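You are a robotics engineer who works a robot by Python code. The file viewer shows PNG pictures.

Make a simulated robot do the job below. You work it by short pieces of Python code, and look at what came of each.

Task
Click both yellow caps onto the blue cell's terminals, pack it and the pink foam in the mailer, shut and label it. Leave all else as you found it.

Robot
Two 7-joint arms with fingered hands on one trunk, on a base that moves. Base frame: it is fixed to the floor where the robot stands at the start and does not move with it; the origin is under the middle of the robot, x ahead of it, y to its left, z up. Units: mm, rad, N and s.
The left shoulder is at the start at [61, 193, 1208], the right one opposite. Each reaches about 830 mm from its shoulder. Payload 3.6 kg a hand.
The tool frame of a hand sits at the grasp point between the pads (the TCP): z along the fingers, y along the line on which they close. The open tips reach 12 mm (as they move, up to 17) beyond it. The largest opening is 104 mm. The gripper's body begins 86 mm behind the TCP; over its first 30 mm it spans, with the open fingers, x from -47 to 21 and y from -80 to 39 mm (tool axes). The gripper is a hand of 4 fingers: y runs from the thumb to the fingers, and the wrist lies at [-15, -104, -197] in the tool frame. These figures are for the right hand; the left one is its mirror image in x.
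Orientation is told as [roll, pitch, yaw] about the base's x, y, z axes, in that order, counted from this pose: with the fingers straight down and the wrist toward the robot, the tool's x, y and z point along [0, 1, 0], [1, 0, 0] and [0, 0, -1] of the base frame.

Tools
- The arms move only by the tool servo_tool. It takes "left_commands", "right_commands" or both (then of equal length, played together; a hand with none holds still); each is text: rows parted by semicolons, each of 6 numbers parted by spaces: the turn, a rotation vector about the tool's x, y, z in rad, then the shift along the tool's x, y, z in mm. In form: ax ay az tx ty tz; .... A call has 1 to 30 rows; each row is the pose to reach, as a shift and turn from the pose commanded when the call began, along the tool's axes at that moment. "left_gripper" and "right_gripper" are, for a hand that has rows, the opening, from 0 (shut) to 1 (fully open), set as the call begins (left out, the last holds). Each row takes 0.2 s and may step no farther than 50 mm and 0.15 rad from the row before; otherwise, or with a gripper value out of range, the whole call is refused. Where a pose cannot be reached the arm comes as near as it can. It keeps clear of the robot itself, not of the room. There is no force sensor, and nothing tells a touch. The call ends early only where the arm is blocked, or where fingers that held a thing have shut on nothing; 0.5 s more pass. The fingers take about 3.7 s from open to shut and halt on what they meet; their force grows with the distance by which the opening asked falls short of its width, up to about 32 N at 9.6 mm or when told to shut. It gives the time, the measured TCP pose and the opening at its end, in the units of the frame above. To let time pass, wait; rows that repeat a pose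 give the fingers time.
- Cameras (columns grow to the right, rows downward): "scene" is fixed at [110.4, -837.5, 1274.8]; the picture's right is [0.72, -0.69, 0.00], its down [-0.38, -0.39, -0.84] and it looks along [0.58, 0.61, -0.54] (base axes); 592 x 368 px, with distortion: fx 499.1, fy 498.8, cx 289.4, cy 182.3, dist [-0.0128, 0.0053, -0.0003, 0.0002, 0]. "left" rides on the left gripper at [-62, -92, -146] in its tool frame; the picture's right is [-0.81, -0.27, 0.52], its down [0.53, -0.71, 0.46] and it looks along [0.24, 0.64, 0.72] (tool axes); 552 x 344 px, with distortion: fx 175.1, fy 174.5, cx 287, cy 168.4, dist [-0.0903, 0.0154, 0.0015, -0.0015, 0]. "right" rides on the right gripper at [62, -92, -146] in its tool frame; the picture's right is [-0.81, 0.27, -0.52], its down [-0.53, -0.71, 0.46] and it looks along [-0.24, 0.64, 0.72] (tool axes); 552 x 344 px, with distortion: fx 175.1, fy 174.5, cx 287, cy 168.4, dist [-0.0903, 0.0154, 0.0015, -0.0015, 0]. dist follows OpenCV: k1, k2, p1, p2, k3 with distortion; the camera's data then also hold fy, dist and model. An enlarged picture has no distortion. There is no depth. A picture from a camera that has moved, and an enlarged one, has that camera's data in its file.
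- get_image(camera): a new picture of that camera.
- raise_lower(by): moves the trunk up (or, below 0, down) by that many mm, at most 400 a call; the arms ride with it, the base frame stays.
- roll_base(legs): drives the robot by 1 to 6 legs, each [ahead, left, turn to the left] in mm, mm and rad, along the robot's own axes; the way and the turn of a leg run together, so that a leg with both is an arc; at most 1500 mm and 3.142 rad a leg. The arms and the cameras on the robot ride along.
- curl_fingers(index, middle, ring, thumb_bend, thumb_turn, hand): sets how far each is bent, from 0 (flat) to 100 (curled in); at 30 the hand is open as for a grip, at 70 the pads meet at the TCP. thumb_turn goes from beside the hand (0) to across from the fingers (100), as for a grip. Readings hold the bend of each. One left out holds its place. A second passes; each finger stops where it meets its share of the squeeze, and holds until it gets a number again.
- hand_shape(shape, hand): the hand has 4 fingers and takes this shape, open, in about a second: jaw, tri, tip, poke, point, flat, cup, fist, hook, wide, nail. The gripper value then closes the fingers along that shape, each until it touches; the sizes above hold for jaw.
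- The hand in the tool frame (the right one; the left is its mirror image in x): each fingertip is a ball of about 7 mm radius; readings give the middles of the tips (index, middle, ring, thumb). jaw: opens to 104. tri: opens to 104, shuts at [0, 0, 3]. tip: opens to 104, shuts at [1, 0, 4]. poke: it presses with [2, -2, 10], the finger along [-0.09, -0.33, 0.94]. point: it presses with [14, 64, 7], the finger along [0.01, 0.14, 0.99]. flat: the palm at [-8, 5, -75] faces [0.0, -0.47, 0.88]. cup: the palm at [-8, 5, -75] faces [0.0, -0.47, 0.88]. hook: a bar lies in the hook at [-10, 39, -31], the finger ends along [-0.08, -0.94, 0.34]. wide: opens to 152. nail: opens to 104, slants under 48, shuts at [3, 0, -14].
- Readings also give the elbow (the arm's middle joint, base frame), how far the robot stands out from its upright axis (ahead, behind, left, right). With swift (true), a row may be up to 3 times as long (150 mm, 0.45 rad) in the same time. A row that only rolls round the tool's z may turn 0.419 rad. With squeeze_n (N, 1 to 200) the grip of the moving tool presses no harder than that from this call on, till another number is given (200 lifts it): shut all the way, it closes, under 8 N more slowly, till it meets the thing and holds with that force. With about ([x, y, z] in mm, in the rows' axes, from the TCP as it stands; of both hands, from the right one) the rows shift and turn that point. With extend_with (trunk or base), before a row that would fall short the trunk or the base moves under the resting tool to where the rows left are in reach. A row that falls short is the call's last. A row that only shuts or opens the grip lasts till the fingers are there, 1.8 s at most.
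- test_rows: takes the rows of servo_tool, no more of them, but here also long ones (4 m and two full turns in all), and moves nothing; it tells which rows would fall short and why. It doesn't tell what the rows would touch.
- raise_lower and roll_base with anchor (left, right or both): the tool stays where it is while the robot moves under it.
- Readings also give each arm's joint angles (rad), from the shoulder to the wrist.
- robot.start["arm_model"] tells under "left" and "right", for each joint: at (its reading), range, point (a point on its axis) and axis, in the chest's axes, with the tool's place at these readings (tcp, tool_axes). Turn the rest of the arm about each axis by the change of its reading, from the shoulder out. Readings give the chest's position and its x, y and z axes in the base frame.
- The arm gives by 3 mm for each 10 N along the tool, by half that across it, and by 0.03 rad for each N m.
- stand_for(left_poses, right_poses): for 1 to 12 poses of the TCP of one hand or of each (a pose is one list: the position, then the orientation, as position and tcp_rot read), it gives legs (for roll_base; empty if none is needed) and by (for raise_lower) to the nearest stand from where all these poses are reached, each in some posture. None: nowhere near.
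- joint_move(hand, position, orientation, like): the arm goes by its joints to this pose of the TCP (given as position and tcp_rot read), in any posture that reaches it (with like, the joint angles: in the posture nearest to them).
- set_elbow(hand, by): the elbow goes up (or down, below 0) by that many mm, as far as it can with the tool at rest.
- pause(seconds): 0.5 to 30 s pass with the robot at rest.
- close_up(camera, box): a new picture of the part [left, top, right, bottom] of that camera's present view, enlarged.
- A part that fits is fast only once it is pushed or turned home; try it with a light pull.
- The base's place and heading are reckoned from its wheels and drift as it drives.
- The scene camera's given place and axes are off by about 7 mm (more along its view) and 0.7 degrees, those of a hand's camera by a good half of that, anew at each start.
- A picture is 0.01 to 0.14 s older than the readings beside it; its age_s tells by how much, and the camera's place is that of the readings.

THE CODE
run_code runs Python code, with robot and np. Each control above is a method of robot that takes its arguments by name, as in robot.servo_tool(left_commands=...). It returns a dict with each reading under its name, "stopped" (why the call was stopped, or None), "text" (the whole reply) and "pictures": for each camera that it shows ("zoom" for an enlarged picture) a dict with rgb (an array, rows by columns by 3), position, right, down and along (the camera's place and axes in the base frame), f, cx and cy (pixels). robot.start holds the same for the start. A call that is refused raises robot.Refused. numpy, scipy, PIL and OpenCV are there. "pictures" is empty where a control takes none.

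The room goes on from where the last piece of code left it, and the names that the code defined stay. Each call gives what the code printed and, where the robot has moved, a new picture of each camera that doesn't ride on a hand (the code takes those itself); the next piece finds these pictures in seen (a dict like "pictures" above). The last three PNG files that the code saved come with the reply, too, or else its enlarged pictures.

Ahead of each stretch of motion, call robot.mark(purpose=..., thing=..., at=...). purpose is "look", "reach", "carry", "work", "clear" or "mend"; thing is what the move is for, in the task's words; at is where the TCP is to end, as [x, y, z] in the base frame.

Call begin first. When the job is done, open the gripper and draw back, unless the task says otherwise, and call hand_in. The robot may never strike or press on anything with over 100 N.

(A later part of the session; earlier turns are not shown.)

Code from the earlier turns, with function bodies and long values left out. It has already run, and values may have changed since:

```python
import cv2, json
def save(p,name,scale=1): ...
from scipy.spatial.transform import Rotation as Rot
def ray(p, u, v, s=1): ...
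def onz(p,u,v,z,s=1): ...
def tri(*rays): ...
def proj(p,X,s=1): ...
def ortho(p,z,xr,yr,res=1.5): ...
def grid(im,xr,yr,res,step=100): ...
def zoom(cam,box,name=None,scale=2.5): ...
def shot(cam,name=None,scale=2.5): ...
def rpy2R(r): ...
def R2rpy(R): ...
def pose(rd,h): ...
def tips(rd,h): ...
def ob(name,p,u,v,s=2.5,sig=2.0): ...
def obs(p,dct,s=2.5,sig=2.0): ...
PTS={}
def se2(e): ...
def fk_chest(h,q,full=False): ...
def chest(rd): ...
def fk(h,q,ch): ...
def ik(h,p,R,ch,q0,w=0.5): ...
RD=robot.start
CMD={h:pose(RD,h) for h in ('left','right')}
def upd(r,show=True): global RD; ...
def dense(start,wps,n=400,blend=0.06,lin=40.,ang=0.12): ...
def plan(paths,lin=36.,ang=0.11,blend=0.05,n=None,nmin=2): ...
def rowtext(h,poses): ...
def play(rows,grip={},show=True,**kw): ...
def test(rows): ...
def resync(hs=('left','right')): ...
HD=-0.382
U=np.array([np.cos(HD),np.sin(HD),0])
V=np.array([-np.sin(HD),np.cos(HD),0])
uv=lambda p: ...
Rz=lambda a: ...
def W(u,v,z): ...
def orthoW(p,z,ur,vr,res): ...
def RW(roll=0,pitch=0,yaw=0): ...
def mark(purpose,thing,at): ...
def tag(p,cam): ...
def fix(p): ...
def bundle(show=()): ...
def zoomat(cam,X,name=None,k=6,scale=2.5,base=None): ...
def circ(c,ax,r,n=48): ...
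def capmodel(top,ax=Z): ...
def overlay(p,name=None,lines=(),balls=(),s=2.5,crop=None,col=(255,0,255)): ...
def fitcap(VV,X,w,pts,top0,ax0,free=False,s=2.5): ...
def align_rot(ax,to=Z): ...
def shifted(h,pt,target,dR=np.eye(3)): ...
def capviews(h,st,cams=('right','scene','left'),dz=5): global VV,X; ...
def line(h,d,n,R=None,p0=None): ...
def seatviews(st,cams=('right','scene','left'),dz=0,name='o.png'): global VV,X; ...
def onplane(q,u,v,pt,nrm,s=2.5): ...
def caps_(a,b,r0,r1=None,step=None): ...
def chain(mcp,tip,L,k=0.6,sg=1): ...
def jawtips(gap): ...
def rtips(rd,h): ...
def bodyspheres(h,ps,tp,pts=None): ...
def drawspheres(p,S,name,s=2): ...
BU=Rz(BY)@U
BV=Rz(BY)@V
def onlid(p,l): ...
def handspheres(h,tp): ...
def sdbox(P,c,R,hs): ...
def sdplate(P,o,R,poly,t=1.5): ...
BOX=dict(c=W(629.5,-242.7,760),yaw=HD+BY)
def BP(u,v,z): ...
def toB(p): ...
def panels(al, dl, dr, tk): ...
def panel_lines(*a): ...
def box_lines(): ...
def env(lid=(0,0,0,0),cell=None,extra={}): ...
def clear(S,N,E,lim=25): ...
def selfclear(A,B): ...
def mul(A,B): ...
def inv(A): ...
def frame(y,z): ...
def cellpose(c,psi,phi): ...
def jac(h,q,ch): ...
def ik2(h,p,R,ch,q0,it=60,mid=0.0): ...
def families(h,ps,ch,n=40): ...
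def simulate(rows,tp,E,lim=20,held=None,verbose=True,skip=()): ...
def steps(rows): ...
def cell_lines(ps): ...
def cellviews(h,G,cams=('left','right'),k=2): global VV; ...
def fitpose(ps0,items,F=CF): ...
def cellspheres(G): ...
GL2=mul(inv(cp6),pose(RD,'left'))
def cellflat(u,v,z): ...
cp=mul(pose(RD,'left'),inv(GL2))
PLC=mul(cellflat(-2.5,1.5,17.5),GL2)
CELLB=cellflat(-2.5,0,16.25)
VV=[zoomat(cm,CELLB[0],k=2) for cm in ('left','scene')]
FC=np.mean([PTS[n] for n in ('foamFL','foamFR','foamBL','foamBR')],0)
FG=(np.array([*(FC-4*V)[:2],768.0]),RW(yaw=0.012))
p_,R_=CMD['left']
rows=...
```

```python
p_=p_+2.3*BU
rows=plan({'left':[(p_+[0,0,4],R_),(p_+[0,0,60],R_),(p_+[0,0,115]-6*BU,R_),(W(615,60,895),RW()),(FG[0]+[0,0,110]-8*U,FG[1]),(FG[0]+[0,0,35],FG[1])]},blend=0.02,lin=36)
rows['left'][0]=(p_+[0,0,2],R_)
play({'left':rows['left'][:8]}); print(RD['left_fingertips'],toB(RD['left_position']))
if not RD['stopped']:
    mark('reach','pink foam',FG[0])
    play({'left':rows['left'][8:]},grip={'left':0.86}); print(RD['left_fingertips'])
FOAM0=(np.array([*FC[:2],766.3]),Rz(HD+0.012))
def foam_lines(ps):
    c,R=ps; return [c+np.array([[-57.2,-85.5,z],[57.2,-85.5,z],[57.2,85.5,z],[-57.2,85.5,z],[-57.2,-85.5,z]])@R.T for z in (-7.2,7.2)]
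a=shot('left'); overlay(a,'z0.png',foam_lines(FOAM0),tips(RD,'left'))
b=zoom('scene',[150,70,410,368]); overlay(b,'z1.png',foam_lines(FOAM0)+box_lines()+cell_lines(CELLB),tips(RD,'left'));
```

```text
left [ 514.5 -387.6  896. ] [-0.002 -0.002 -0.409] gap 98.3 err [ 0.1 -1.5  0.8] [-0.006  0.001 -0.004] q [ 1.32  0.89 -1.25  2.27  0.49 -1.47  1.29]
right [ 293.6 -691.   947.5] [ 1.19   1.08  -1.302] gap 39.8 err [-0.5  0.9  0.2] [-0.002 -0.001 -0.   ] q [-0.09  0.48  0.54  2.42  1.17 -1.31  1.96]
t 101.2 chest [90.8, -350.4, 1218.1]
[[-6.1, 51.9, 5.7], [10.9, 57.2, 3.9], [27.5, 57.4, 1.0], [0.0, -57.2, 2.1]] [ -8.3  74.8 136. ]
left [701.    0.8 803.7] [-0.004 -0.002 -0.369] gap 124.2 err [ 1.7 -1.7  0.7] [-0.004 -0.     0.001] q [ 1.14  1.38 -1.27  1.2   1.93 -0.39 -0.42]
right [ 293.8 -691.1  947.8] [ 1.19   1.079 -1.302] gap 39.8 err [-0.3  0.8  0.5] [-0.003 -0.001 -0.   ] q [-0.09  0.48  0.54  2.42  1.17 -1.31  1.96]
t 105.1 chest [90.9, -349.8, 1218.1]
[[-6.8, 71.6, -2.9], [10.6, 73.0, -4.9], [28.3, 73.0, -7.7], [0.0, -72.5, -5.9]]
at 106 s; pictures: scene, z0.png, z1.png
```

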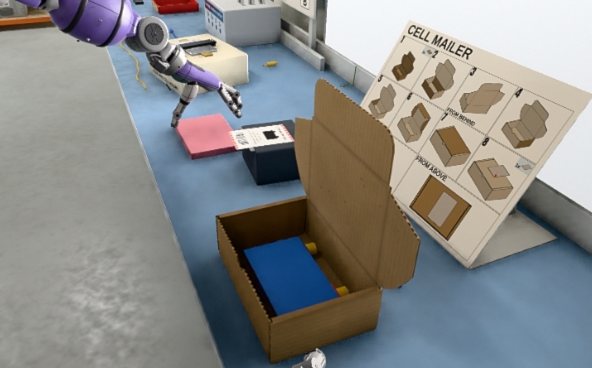

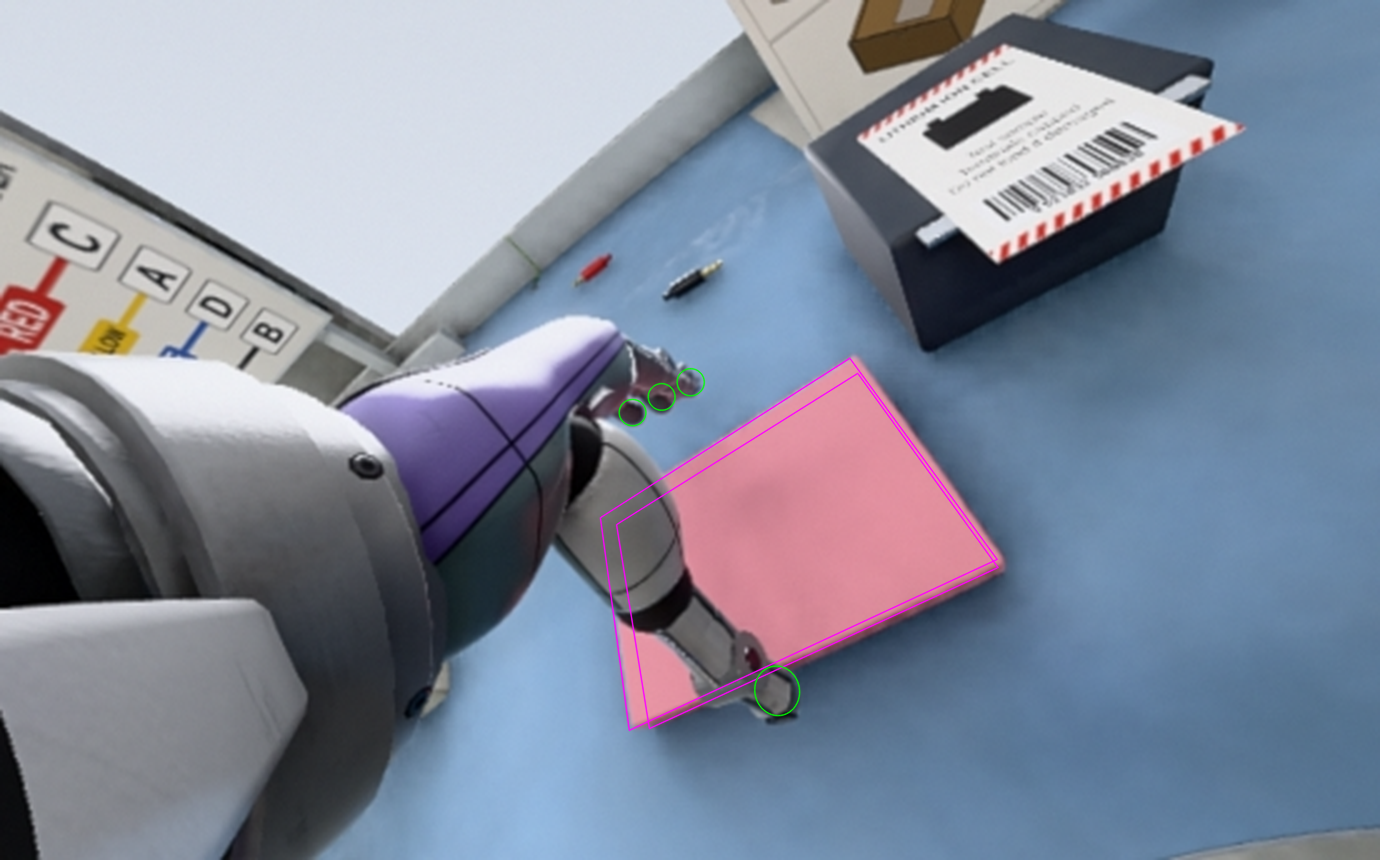

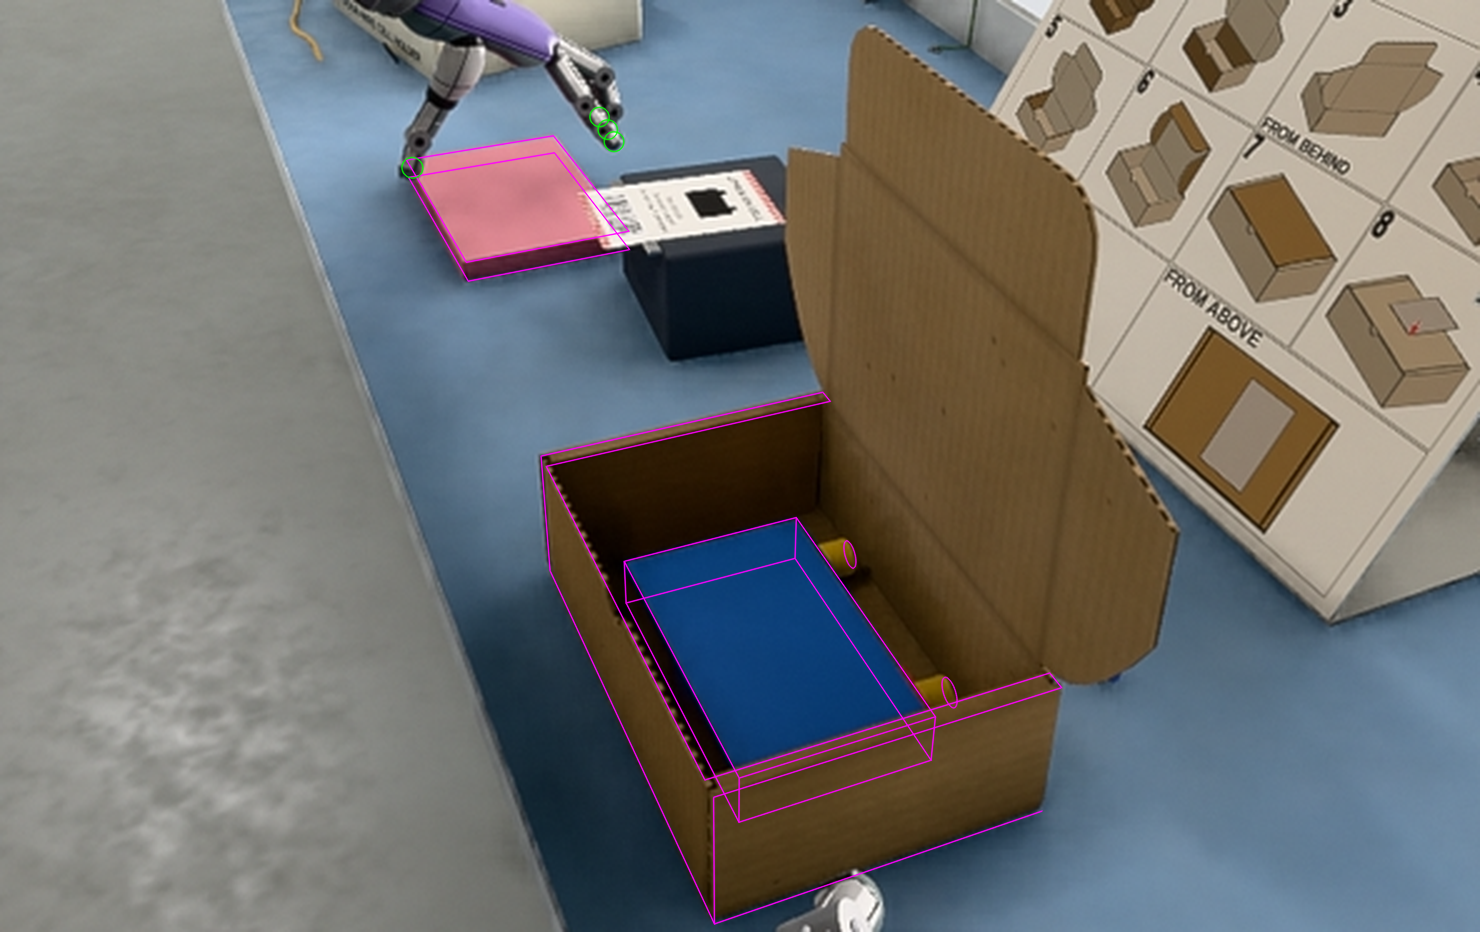

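```python
LAB1=zoom('left',[315,0,505,145])
FG=(FG[0]-1.5*U+[0,0,-0.5],FG[1])
play(plan({'left':[FG]},n=4),show=False)
play({'left':[CMD['left']]*2},grip={'left':0},squeeze_n=9)
print(RD['left_fingertips'],RD['left_bend']); GF=mul(inv(FOAM0),pose(RD,'left'))
mark('carry','pink foam into the mailer',BP(0,0,52))
play({'left':[(FG[0]+[0,0,z],FG[1]) for z in (4,14,30)]})
print(RD['left_fingertips'])
fp=mul(pose(RD,'left'),inv(GF))
a=zoom('left',[200,130,470,330]); overlay(a,'z0.png',foam_lines(fp),tips(RD,'left'))
b=zoomat('scene',fp[0],k=5); overlay(b,'z1.png',foam_lines(fp),tips(RD,'left')); save(LAB1,'z2.png',2.5)
```

```text
left [700.6   1.1 769.8] [ 0.001 -0.01  -0.37 ] gap 116.2 err [ 2.7 -2.   2.3] [-0.003 -0.01   0.   ] q [ 1.06  1.31 -1.23  1.11  2.02 -0.34 -0.55]
right [ 293.7 -691.1  947.5] [ 1.191  1.079 -1.302] gap 39.8 err [-0.4  0.8  0.2] [-0.003 -0.002 -0.001] q [-0.09  0.48  0.54  2.42  1.17 -1.31  1.96]
t 112.5 chest [90.8, -350.0, 1218.1]
[[-5.7, 59.8, 2.3], [11.5, 60.6, 2.8], [27.8, 59.4, 0.3], [-1.0, -68.5, -3.0]] [30.0, 29.0, 31.0, 4.0, 99.0]
left [697.7   1.6 795.8] [ 0.001  0.003 -0.37 ] gap 112.1 err [-0.2 -1.5 -1.7] [ 0.002  0.002 -0.   ] q [ 1.12  1.37 -1.25  1.2   1.92 -0.38 -0.41]
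right [ 293.8 -691.   947.7] [ 1.191  1.079 -1.3  ] gap 39.8 err [-0.3  0.9  0.4] [-0.003 -0.002  0.001] q [-0.09  0.48  0.54  2.42  1.17 -1.31  1.96]
t 113.5 chest [90.9, -349.8, 1218.0]
[[-5.7, 59.8, 2.3], [11.6, 58.0, 2.9], [27.7, 58.2, 1.2], [-0.4, -69.3, -3.5]]
at 113 s; pictures: scene, z0.png, z1.png, z2.png
```

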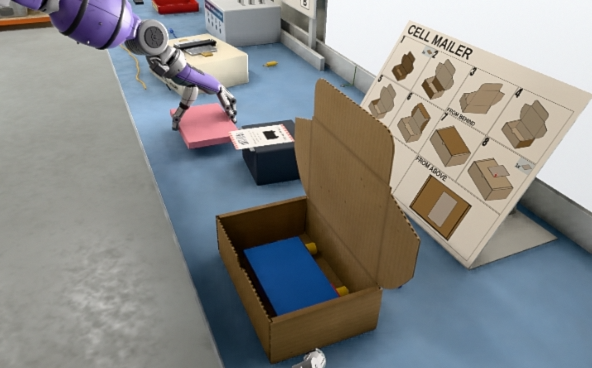

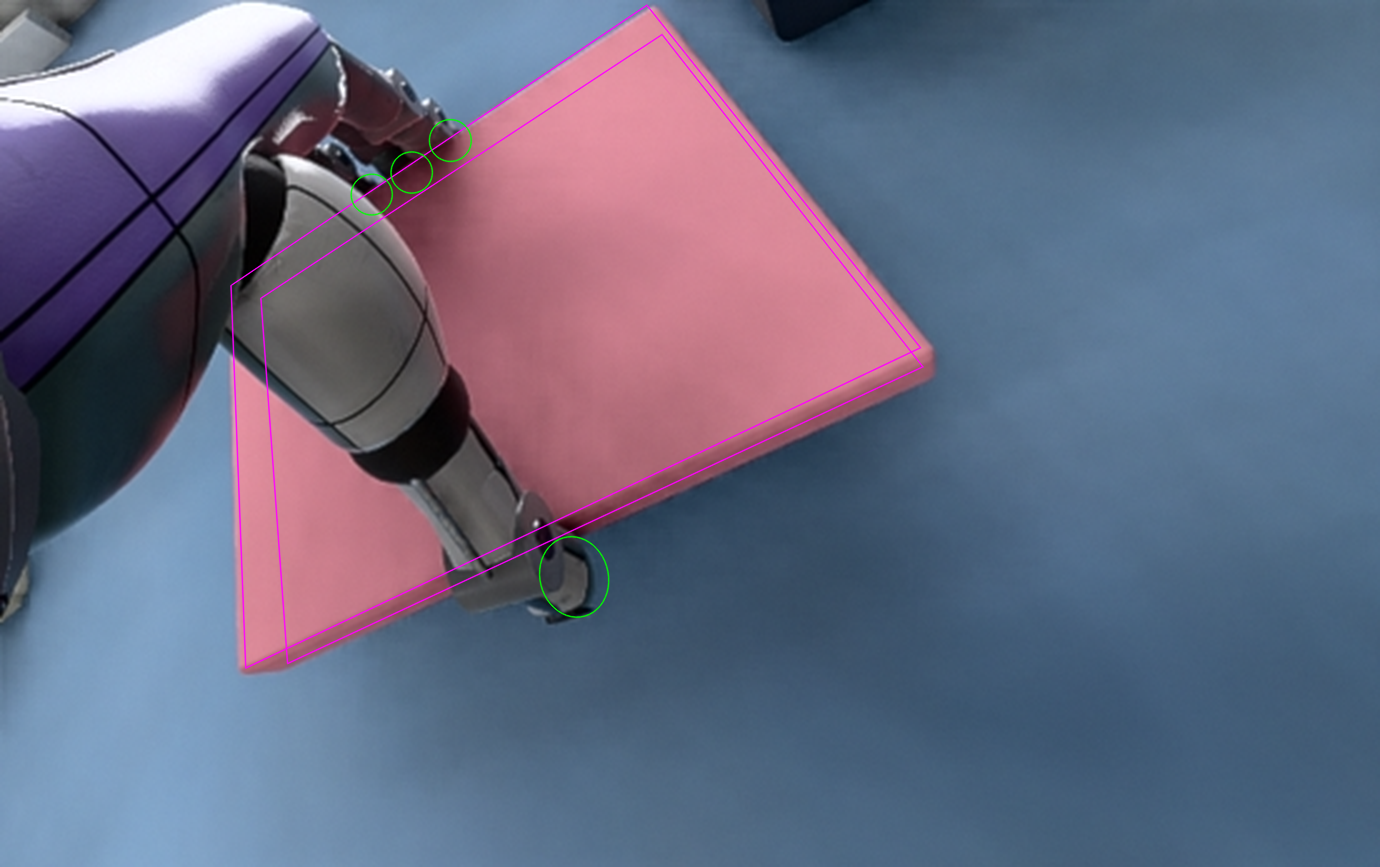

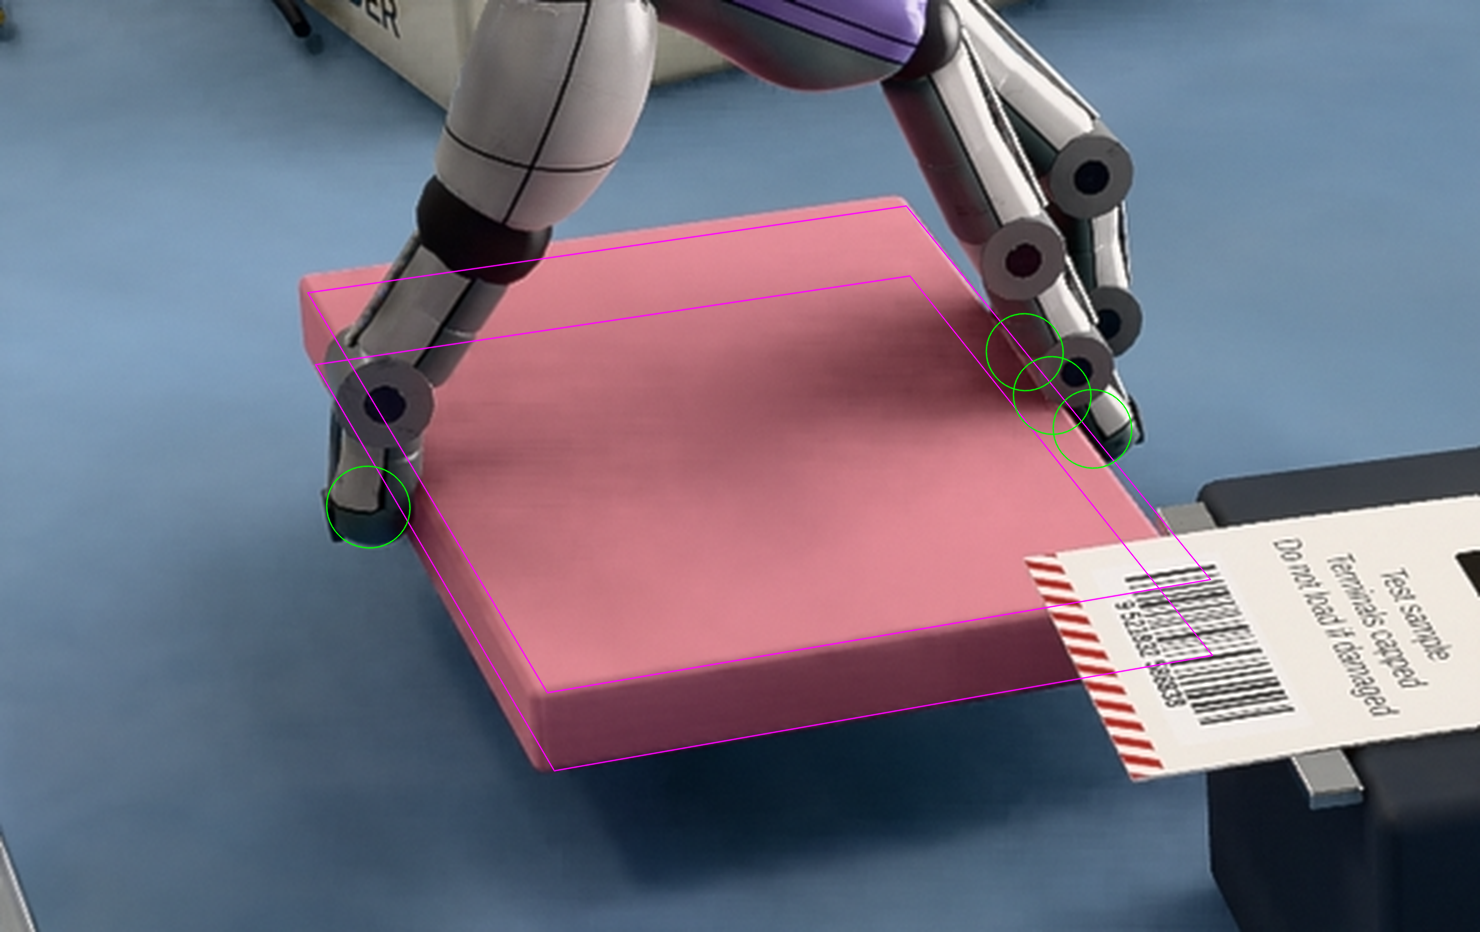

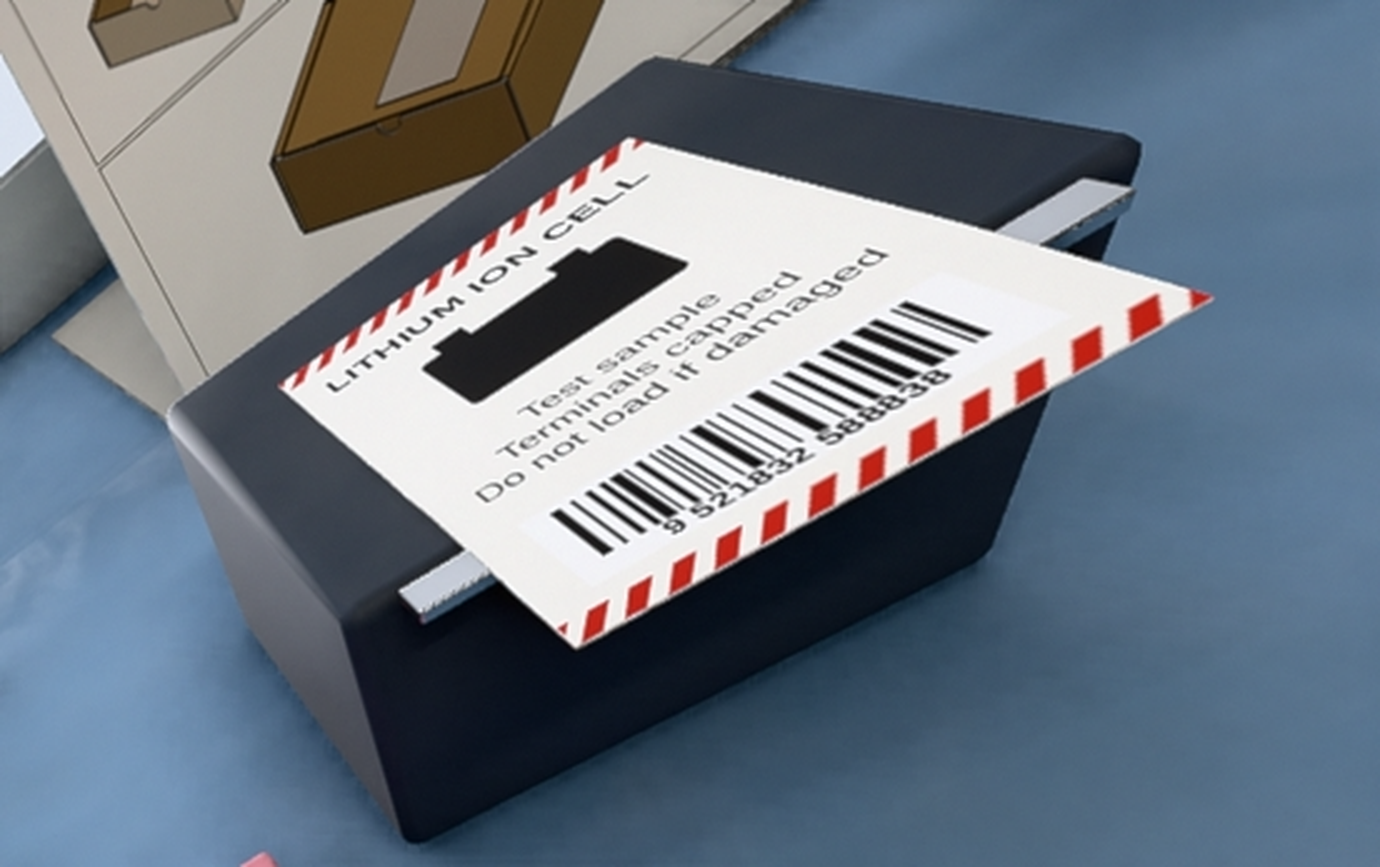

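```python
pl,Rl=pose(RD,'left'); fb=fix(b); J={}
for n,(u,v,x) in dict(thIP=(385,403,-10),mPIP=(1090,177,2),mDIP=(1108,320,3),iDIP=(1075,371,-14),iPIP=(1022,260,-17),inail=(1142,438,-6),thnail=(331,538,0),thnail2=(322,492,0),thMCP=(485,232,0)).items():
    J[n]=Rl.T@(onplane(fb,u,v,pl+Rl[:,0]*x,Rl[:,0])-pl); print(n,J[n].round(1))
FF=dict(FR=(-57.5,-86.5,6.5),BR=(57.5,-86.5,6.5),FL=(-57.5,86.5,6.5),BL=(57.5,86.5,6.5),FRb=(-57.5,-86.5,-7))
fp2=fitpose(fp,[(a,2.5,dict(FR=(934,349),BR=(655,5),FL=(240,671),FRb=(935,377))),(b,2.5,dict(FL=(301,277),BL=(903,196),FR=(535,697),FRb=(541,772)))],F=FF)
GF=mul(inv(fp2),(pl,Rl)); print(GF)
rad=dict(thIP=8.5,mPIP=8,mDIP=7,iDIP=7,iPIP=8,inail=0,thnail=0,thnail2=0,thMCP=12)
for t in (0,10,15,20,25,30):
    c_,s_=np.cos(np.radians(t)),np.sin(np.radians(t)); e={n:J[n][1]*c_+J[n][2]*s_ for n in J}
    lo=min((e[n]-rad[n],n) for n in J); hi=max((e[n]+rad[n],n) for n in J); print(t,lo,hi,round(hi[0]-lo[0],1))
```

```text
thIP [-10.  -66.3 -26.7]
mPIP [  2.   64.  -42.4]
mDIP [  3.   66.5 -14. ]
iDIP [-14.   54.5 -13.4]
iPIP [-17.   44.9 -37.4]
inail [-6.  69.   5.7]
thnail [ -0.  -76.1   1.4]
thnail2 [ -0.  -76.7  -7.4]
thMCP [ -0.  -44.3 -50.3]
rms mm 0.62 shift(own axes) [-1.2 -0.6  1.6] turn deg [ 0.8  0.2 -0.4]
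(array([ 2.946, -4.195,  1.996]), array([[-0.007,  1.   ,  0.014],
       [ 1.   ,  0.007, -0.013],
       [-0.013,  0.014, -1.   ]]))
0 (np.float64(-76.74727122542106), 'thnail2') (np.float64(73.49972734022577), 'mDIP') 150.2
10 (np.float64(-78.38351421245136), 'thIP') (np.float64(70.05093546948672), 'mDIP') 148.4
15 (np.float64(-79.40268983339898), 'thIP') (np.float64(68.14992282876939), 'inail') 147.6
20 (np.float64(-79.8822531724998), 'thIP') (np.float64(66.81751285251468), 'inail') 146.7
25 (np.float64(-79.81855446317496), 'thIP') (np.float64(64.97658125793498), 'inail') 144.8
30 (np.float64(-79.2120784910648), 'thIP') (np.float64(62.64113864604996), 'inail') 141.9
at 113 s; pictures: none, as the robot has not moved
```

```python
def foamspheres(G):
    P=np.array([[x,y,0,7.5] for x in np.linspace(-50.5,50.5,9) for y in np.linspace(-80,80,13)],float); I=inv(G); return np.c_[I[0]+P[:,:3]@I[1].T,P[:,3]]
Rf=Rz(BOX['yaw'])@Rot.from_rotvec([0,-np.radians(8),0]).as_matrix()@GF[1]
th=np.array(RD['left_fingertips'][3]); FP=(BP(-69.2,0,70.5)-Rf@th,Rf); print(toB(FP[0]))
rows=plan({'left':[(W(635,262,880),CMD['left'][1]),(W(610,0,890),Rf),(FP[0]-8*BU+[0,0,42],Rf),(FP[0]-3*BU+[0,0,22],Rf)]},blend=0.04,lin=32)
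simulate(rows,{},env(cell=CELLB,extra=dict(label=(W(710,91,833),Rz(HD-0.095),(57,38,0.5)))),lim=30,held=('left',foamspheres(GF))); r=test(rows)
if 'every row is in reach' in r['text']:
    play(rows); print(RD['left_fingertips'],toB(tips(RD,'left')))
    fp=mul(pose(RD,'left'),inv(GF))
    a=zoom('left',[200,110,500,340]); overlay(a,'z0.png',foam_lines(fp)+box_lines(),tips(RD,'left'),s=2)
    b=zoomat('scene',fp[0],k=2.5); overlay(b,'z1.png',foam_lines(fp)+box_lines(),tips(RD,'left'),s=2)
```

```text
[-0.2  0.9 77.6]
rows 24 ik 0.1 self (187.9, 'camera', 'thumbD', 23) {'left': array([ 1.14,  0.62, -1.27,  2.17,  0.09, -1.55,  1.35])}
[(8.4, 'l:lid/indexD', 23), (9.2, 'l:lid/middleM', 23), (9.7, 'l:lid/middleD', 23), (10.3, 'l:lid/ringD', 23), (10.5, 'l:front/thumbD', 23), (14.1, 'l:lid/ringM', 23), (16.1, 'l:lid/indexM', 23), (16.9, 'l:front/HELD', 23), (17.2, 'l:lid/middleP', 23), (19.2, 'l:dustL/middleM', 17), (19.7, 'l:dustL/middleD', 17), (20.3, 'l:dustL/indexD', 16), (20.3, 'l:lid/HELD', 23), (20.3, 'l:wallL/HELD', 23), (20.4, 'l:dustL/ringD', 17), (24.2, 'l:dustL/ringM', 17), (24.6, 'l:dustL/HELD', 21), (25.1, 'l:lid/ringP', 23), (27.3, 'l:dustL/middleP', 17), (28.0, 'l:dustL/indexM', 16), (28.3, 'l:disp/HELD', 2), (28.5, 'l:wallR/HELD', 23)]
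every row is in reach
left fingertips at the last pose, as now bent (base frame): [[544.0, -486.0, 867.0], [549.0, -470.0, 865.0], [555.0, -454.0, 867.0], [427.0, -432.0, 853.0]]
left [ 490.1 -457.7  859.2] [-0.018 -0.149 -0.383] gap 110.9 err [-0.9  0.2 -0.4] [-0.002  0.006  0.001] q [ 1.26  0.64 -1.4   2.17  0.14 -1.54  1.45]
right [ 293.8 -691.   947.6] [ 1.188  1.078 -1.304] gap 39.8 err [-0.3  0.9  0.3] [-0.004 -0.001 -0.001] q [-0.09  0.48  0.54  2.42  1.17 -1.31  1.96]
t 118.6 chest [91.3, -350.5, 1218.1]
[[-6.2, 59.1, 2.8], [11.5, 57.9, 4.1], [28.3, 55.7, 0.8], [-1.0, -69.8, -3.7]] [[ 54.8  -5.1 105.3]
 [ 53.7  12.6 103.5]
 [ 50.9  29.4 106.2]
 [-73.7  -0.9  92.5]]
at 119 s; pictures: scene, z0.png, z1.png
```

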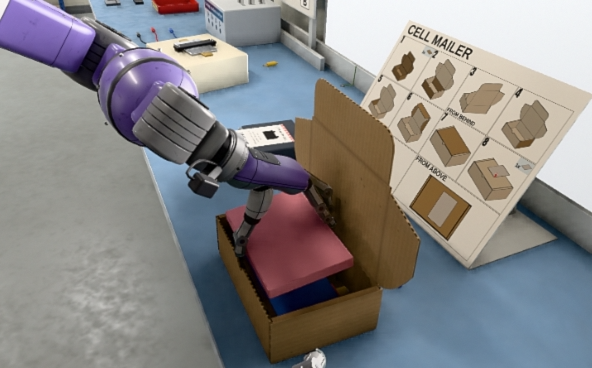

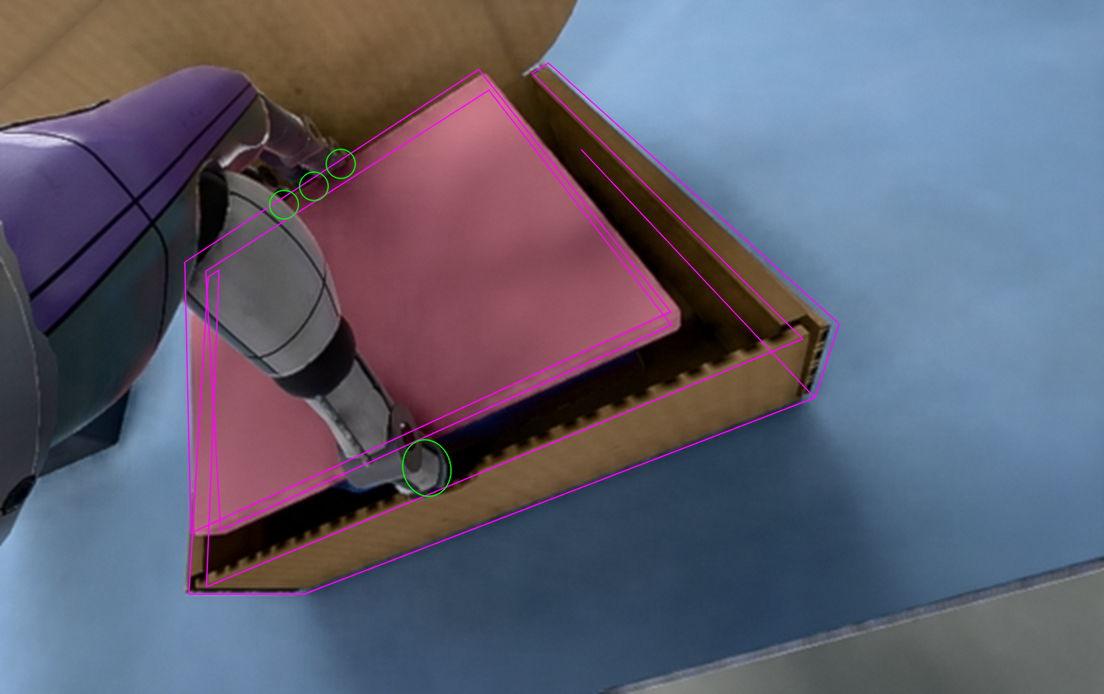

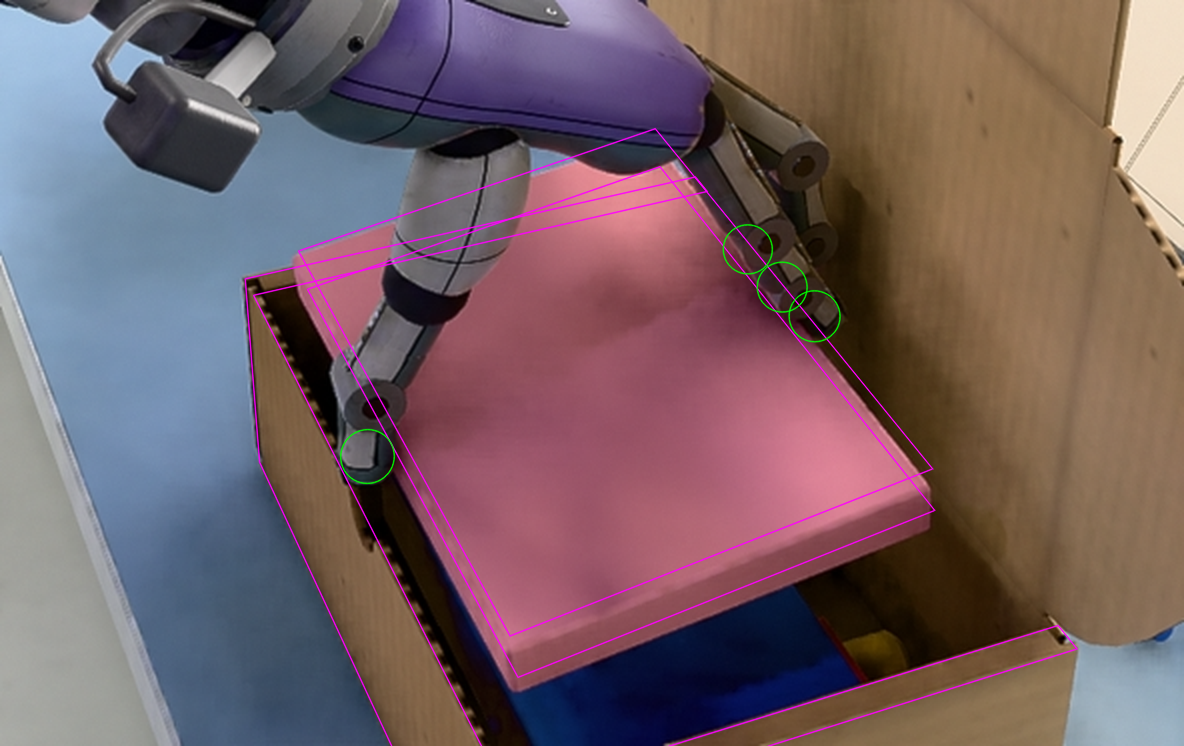

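```python
FP2=(FP[0]+1.0*BU+0.8*BV,FP[1])
play(plan({'left':[FP2]},n=3))
play({'left':line('left',-3*BU,2)},grip={'left':0.80}); print(RD['left_fingertips'],toB(tips(RD,'left')))
a=zoom('left',[200,110,500,340]); overlay(a,'z0.png',box_lines(),s=2)
b=zoomat('scene',BP(0,0,60),k=2.5); overlay(b,'z1.png',box_lines(),s=2);
```

```text
left [ 495.7 -458.4  837.9] [-0.018 -0.151 -0.383] gap 110.9 err [0.7 0.2 0.3] [-0.003  0.004  0.001] q [ 1.24  0.64 -1.43  2.12  0.1  -1.48  1.47]
right [ 293.7 -690.9  947.7] [ 1.189  1.08  -1.301] gap 39.8 err [-0.4  1.   0.4] [-0.002 -0.001  0.001] q [-0.09  0.48  0.54  2.42  1.17 -1.31  1.96]
t 119.6 chest [91.3, -350.4, 1218.1]
left [ 491.8 -458.4  837. ] [-0.017 -0.15  -0.385] gap 120.0 err [-0.5 -0.9 -0.6] [-0.001  0.004 -0.001] q [ 1.24  0.64 -1.43  2.13  0.1  -1.49  1.48]
right [ 293.8 -691.   947.6] [ 1.189  1.08  -1.301] gap 39.8 err [-0.3  0.9  0.3] [-0.002 -0.001  0.001] q [-0.09  0.48  0.54  2.42  1.17 -1.31  1.96]
t 120.5 chest [91.3, -350.5, 1218.1]
[[-5.7, 59.8, 1.7], [11.2, 61.3, 2.4], [28.5, 61.6, -0.7], [-0.9, -74.9, -6.7]] [[ 57.1  -4.7  84.4]
 [ 58.6  12.2  83.6]
 [ 58.4  29.6  86.4]
 [-77.3  -0.7  72.4]]
at 121 s; pictures: scene, z0.png, z1.png
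```

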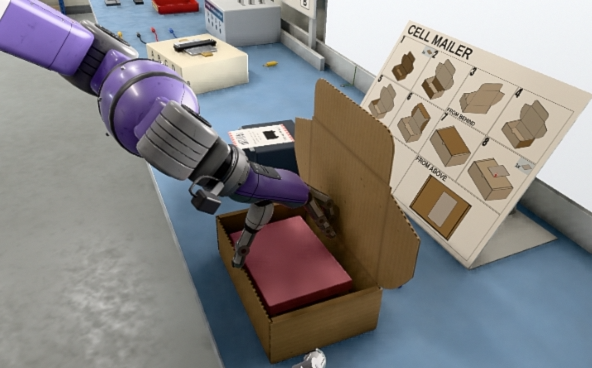

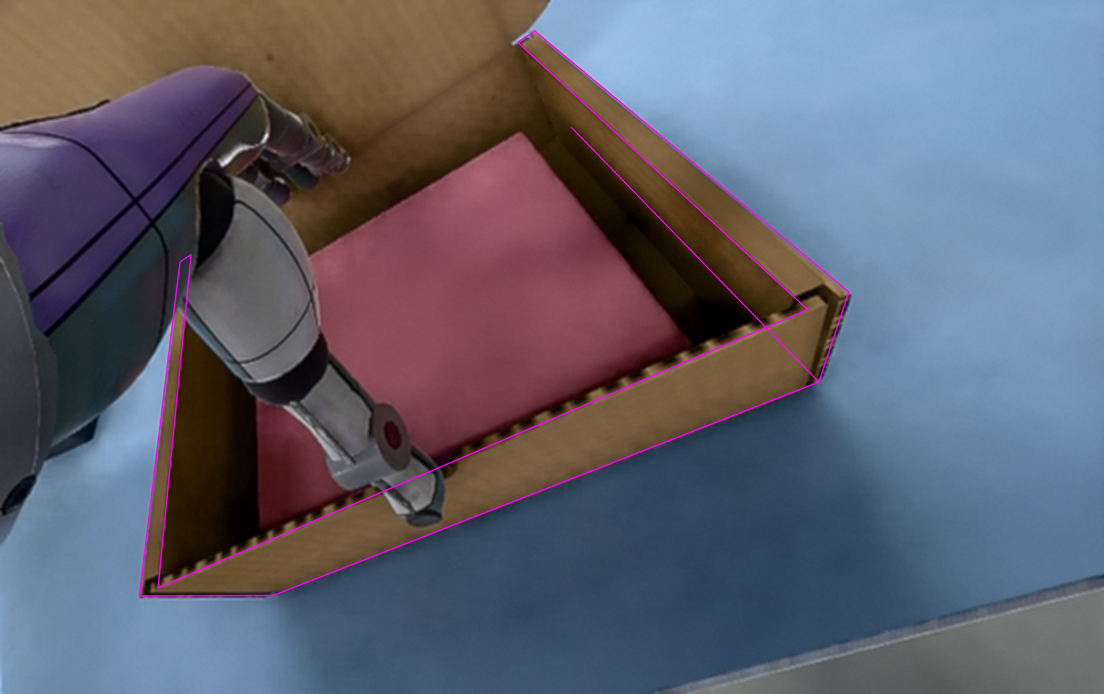

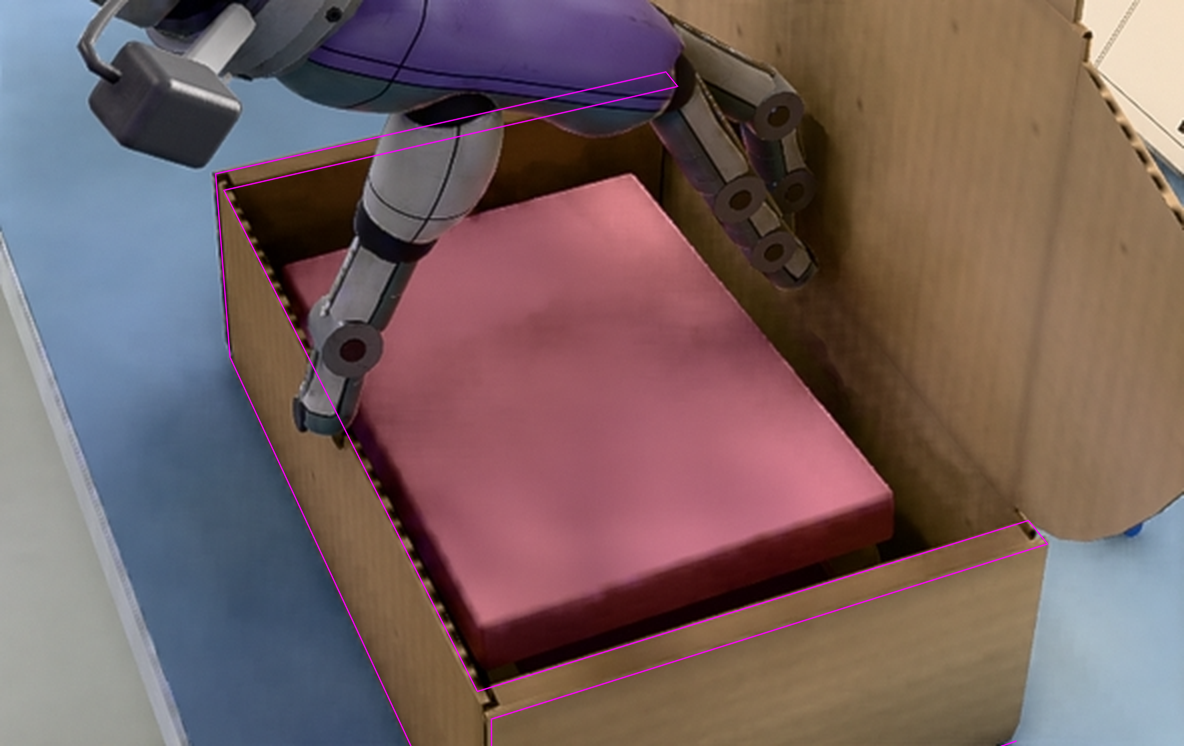

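```python
FB=fitpose((BP(0,0,37),Rz(BOX['yaw'])),[(a,2,dict(BR=(522,131))),(b,2,dict(FL=(282,264),BL=(632,173),FR=(482,631),BR=(893,493)))],F=FF)
print([toB(FB[0]+FB[1]@np.array(v)) for v in FF.values()])
src=np.float32([(1052,30),(1338,247),(1172,487),(906,251)]); dst=np.float32([(75,115),(75,-115),(-75,-115),(-75,115)])
print('label on card',cv2.perspectiveTransform(np.float32([[(1147,146),(1242,219),(1119,397),(1031,319)]]),cv2.getPerspectiveTransform(src,dst)))
sc=zoom('scene',[200,70,440,368]); overlay(sc,'z0.png',panel_lines(0.8,0,0,0)+box_lines());
```

```text
rms mm 6.03 shift(own axes) [-6.5  6.3 11.4] turn deg [-2.7 -0.4 -1.5]
[array([-66.3, -78.3,  58.5]), array([ 48.6, -81.2,  59.4]), array([-61.8,  94.5,  50.4]), array([53.2, 91.5, 51.3]), array([-66.2, -78.9,  45. ])]
label on card [[[ 56.204  17.311]
  [ 56.434 -58.386]
  [-57.659 -57.687]
  [-57.125  17.08 ]]]
at 121 s; pictures: z0.png
```

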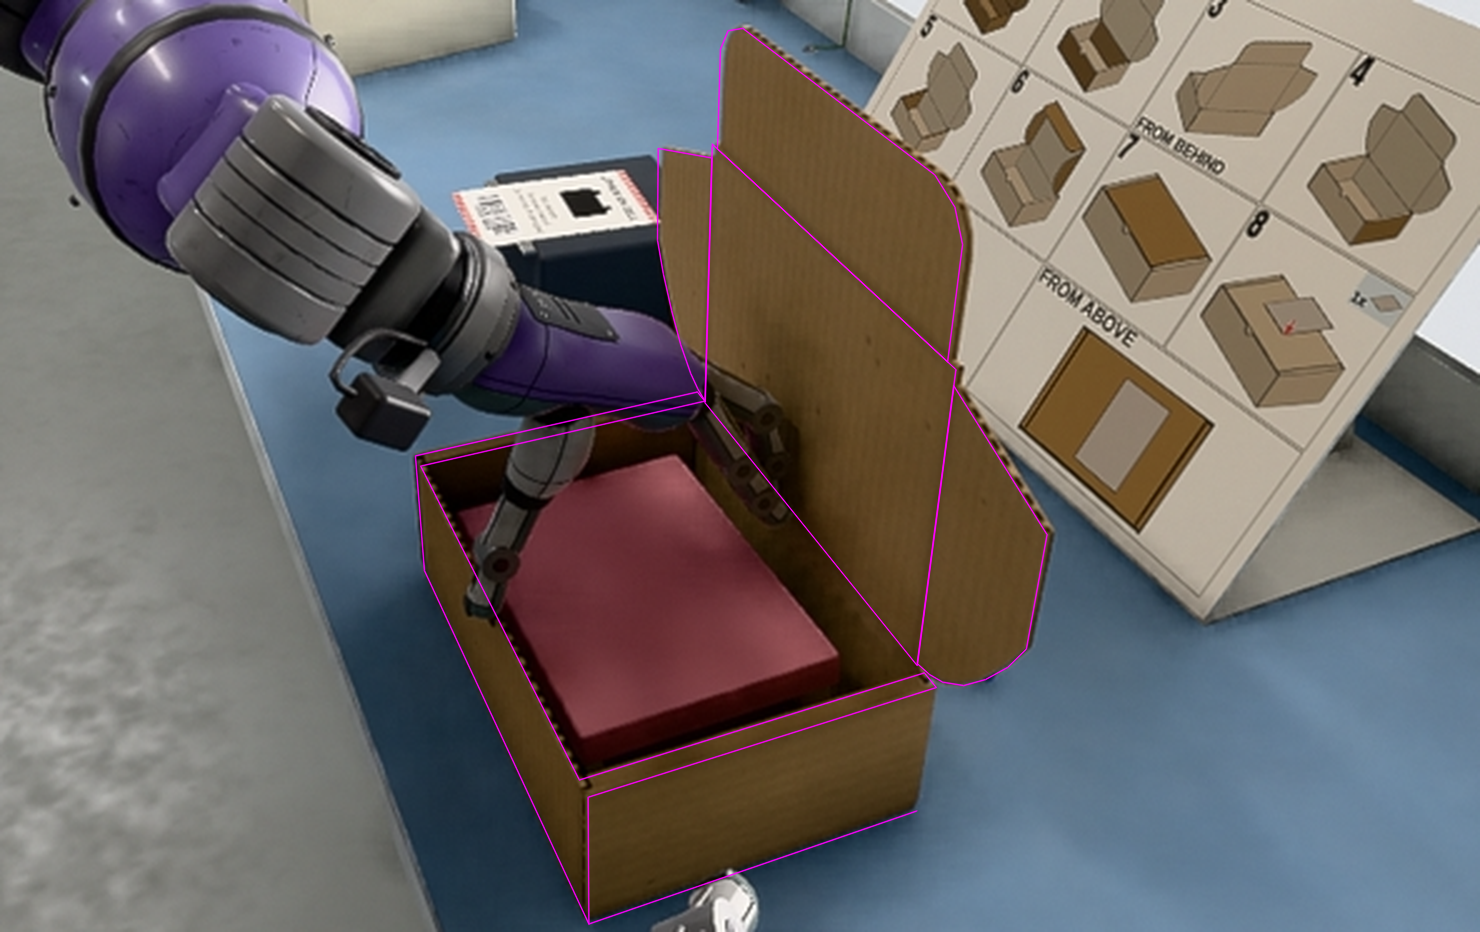

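```python
x,e=tri(ray(fix(a),522,131,2),ray(fix(b),893,493,2)); print(toB(x),e)
print([toB(onz(fix(b),u,v,804.5,2)) for u,v in [(632,173),(482,631),(893,493)]],toB(onz(fix(a),522,131,804.5,2)))
r_=zoomat('right',BP(0,0,50),'z1.png',k=2.5,scale=2)
```

```text
[ 44.7 -82.1  61.3] [8.7, 8.7]
[array([ 58.3, 102.4,  44.5]), array([-57.9, -64.4,  44.5]), array([ 64.2, -59.6,  44.5])] [ 49.2 -86.   44.5]
at 121 s; pictures: z1.png
```

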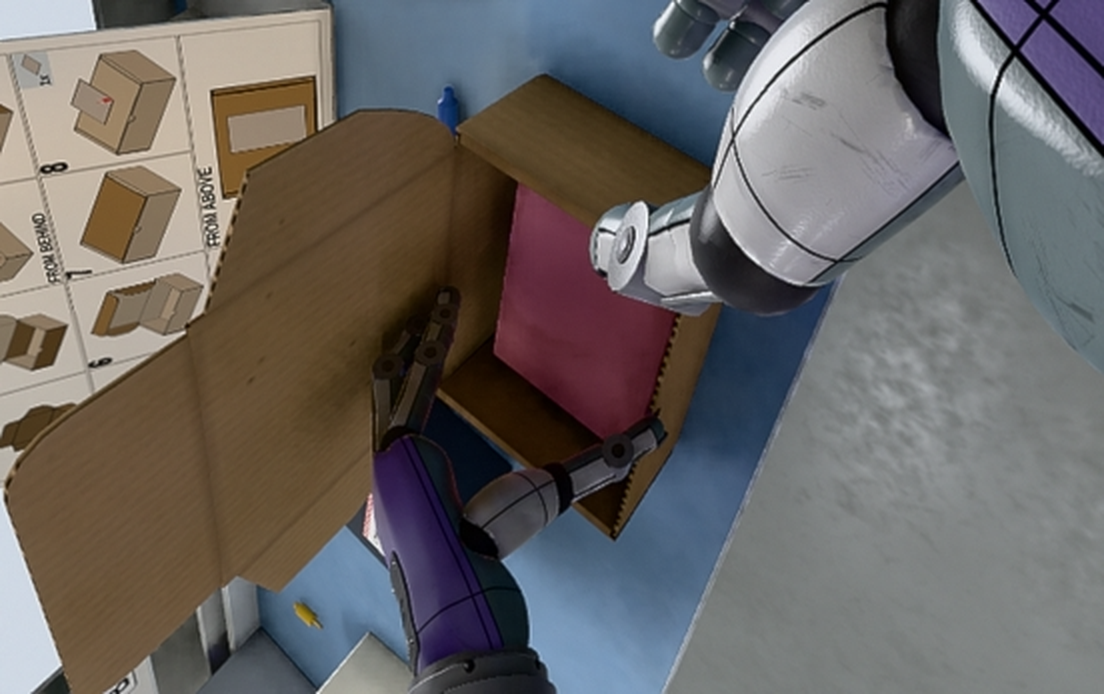

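```python
a=zoom('left',[200,110,500,340]); b=zoomat('scene',BP(0,0,60),k=2.5)
FB=(BP(-5,2,37.2),Rz(BOX['yaw']))
overlay(a,'z0.png',foam_lines(FB),s=2); overlay(b,'z1.png',foam_lines(FB),s=2);
```

```text
at 121 s; pictures: z0.png, z1.png
```

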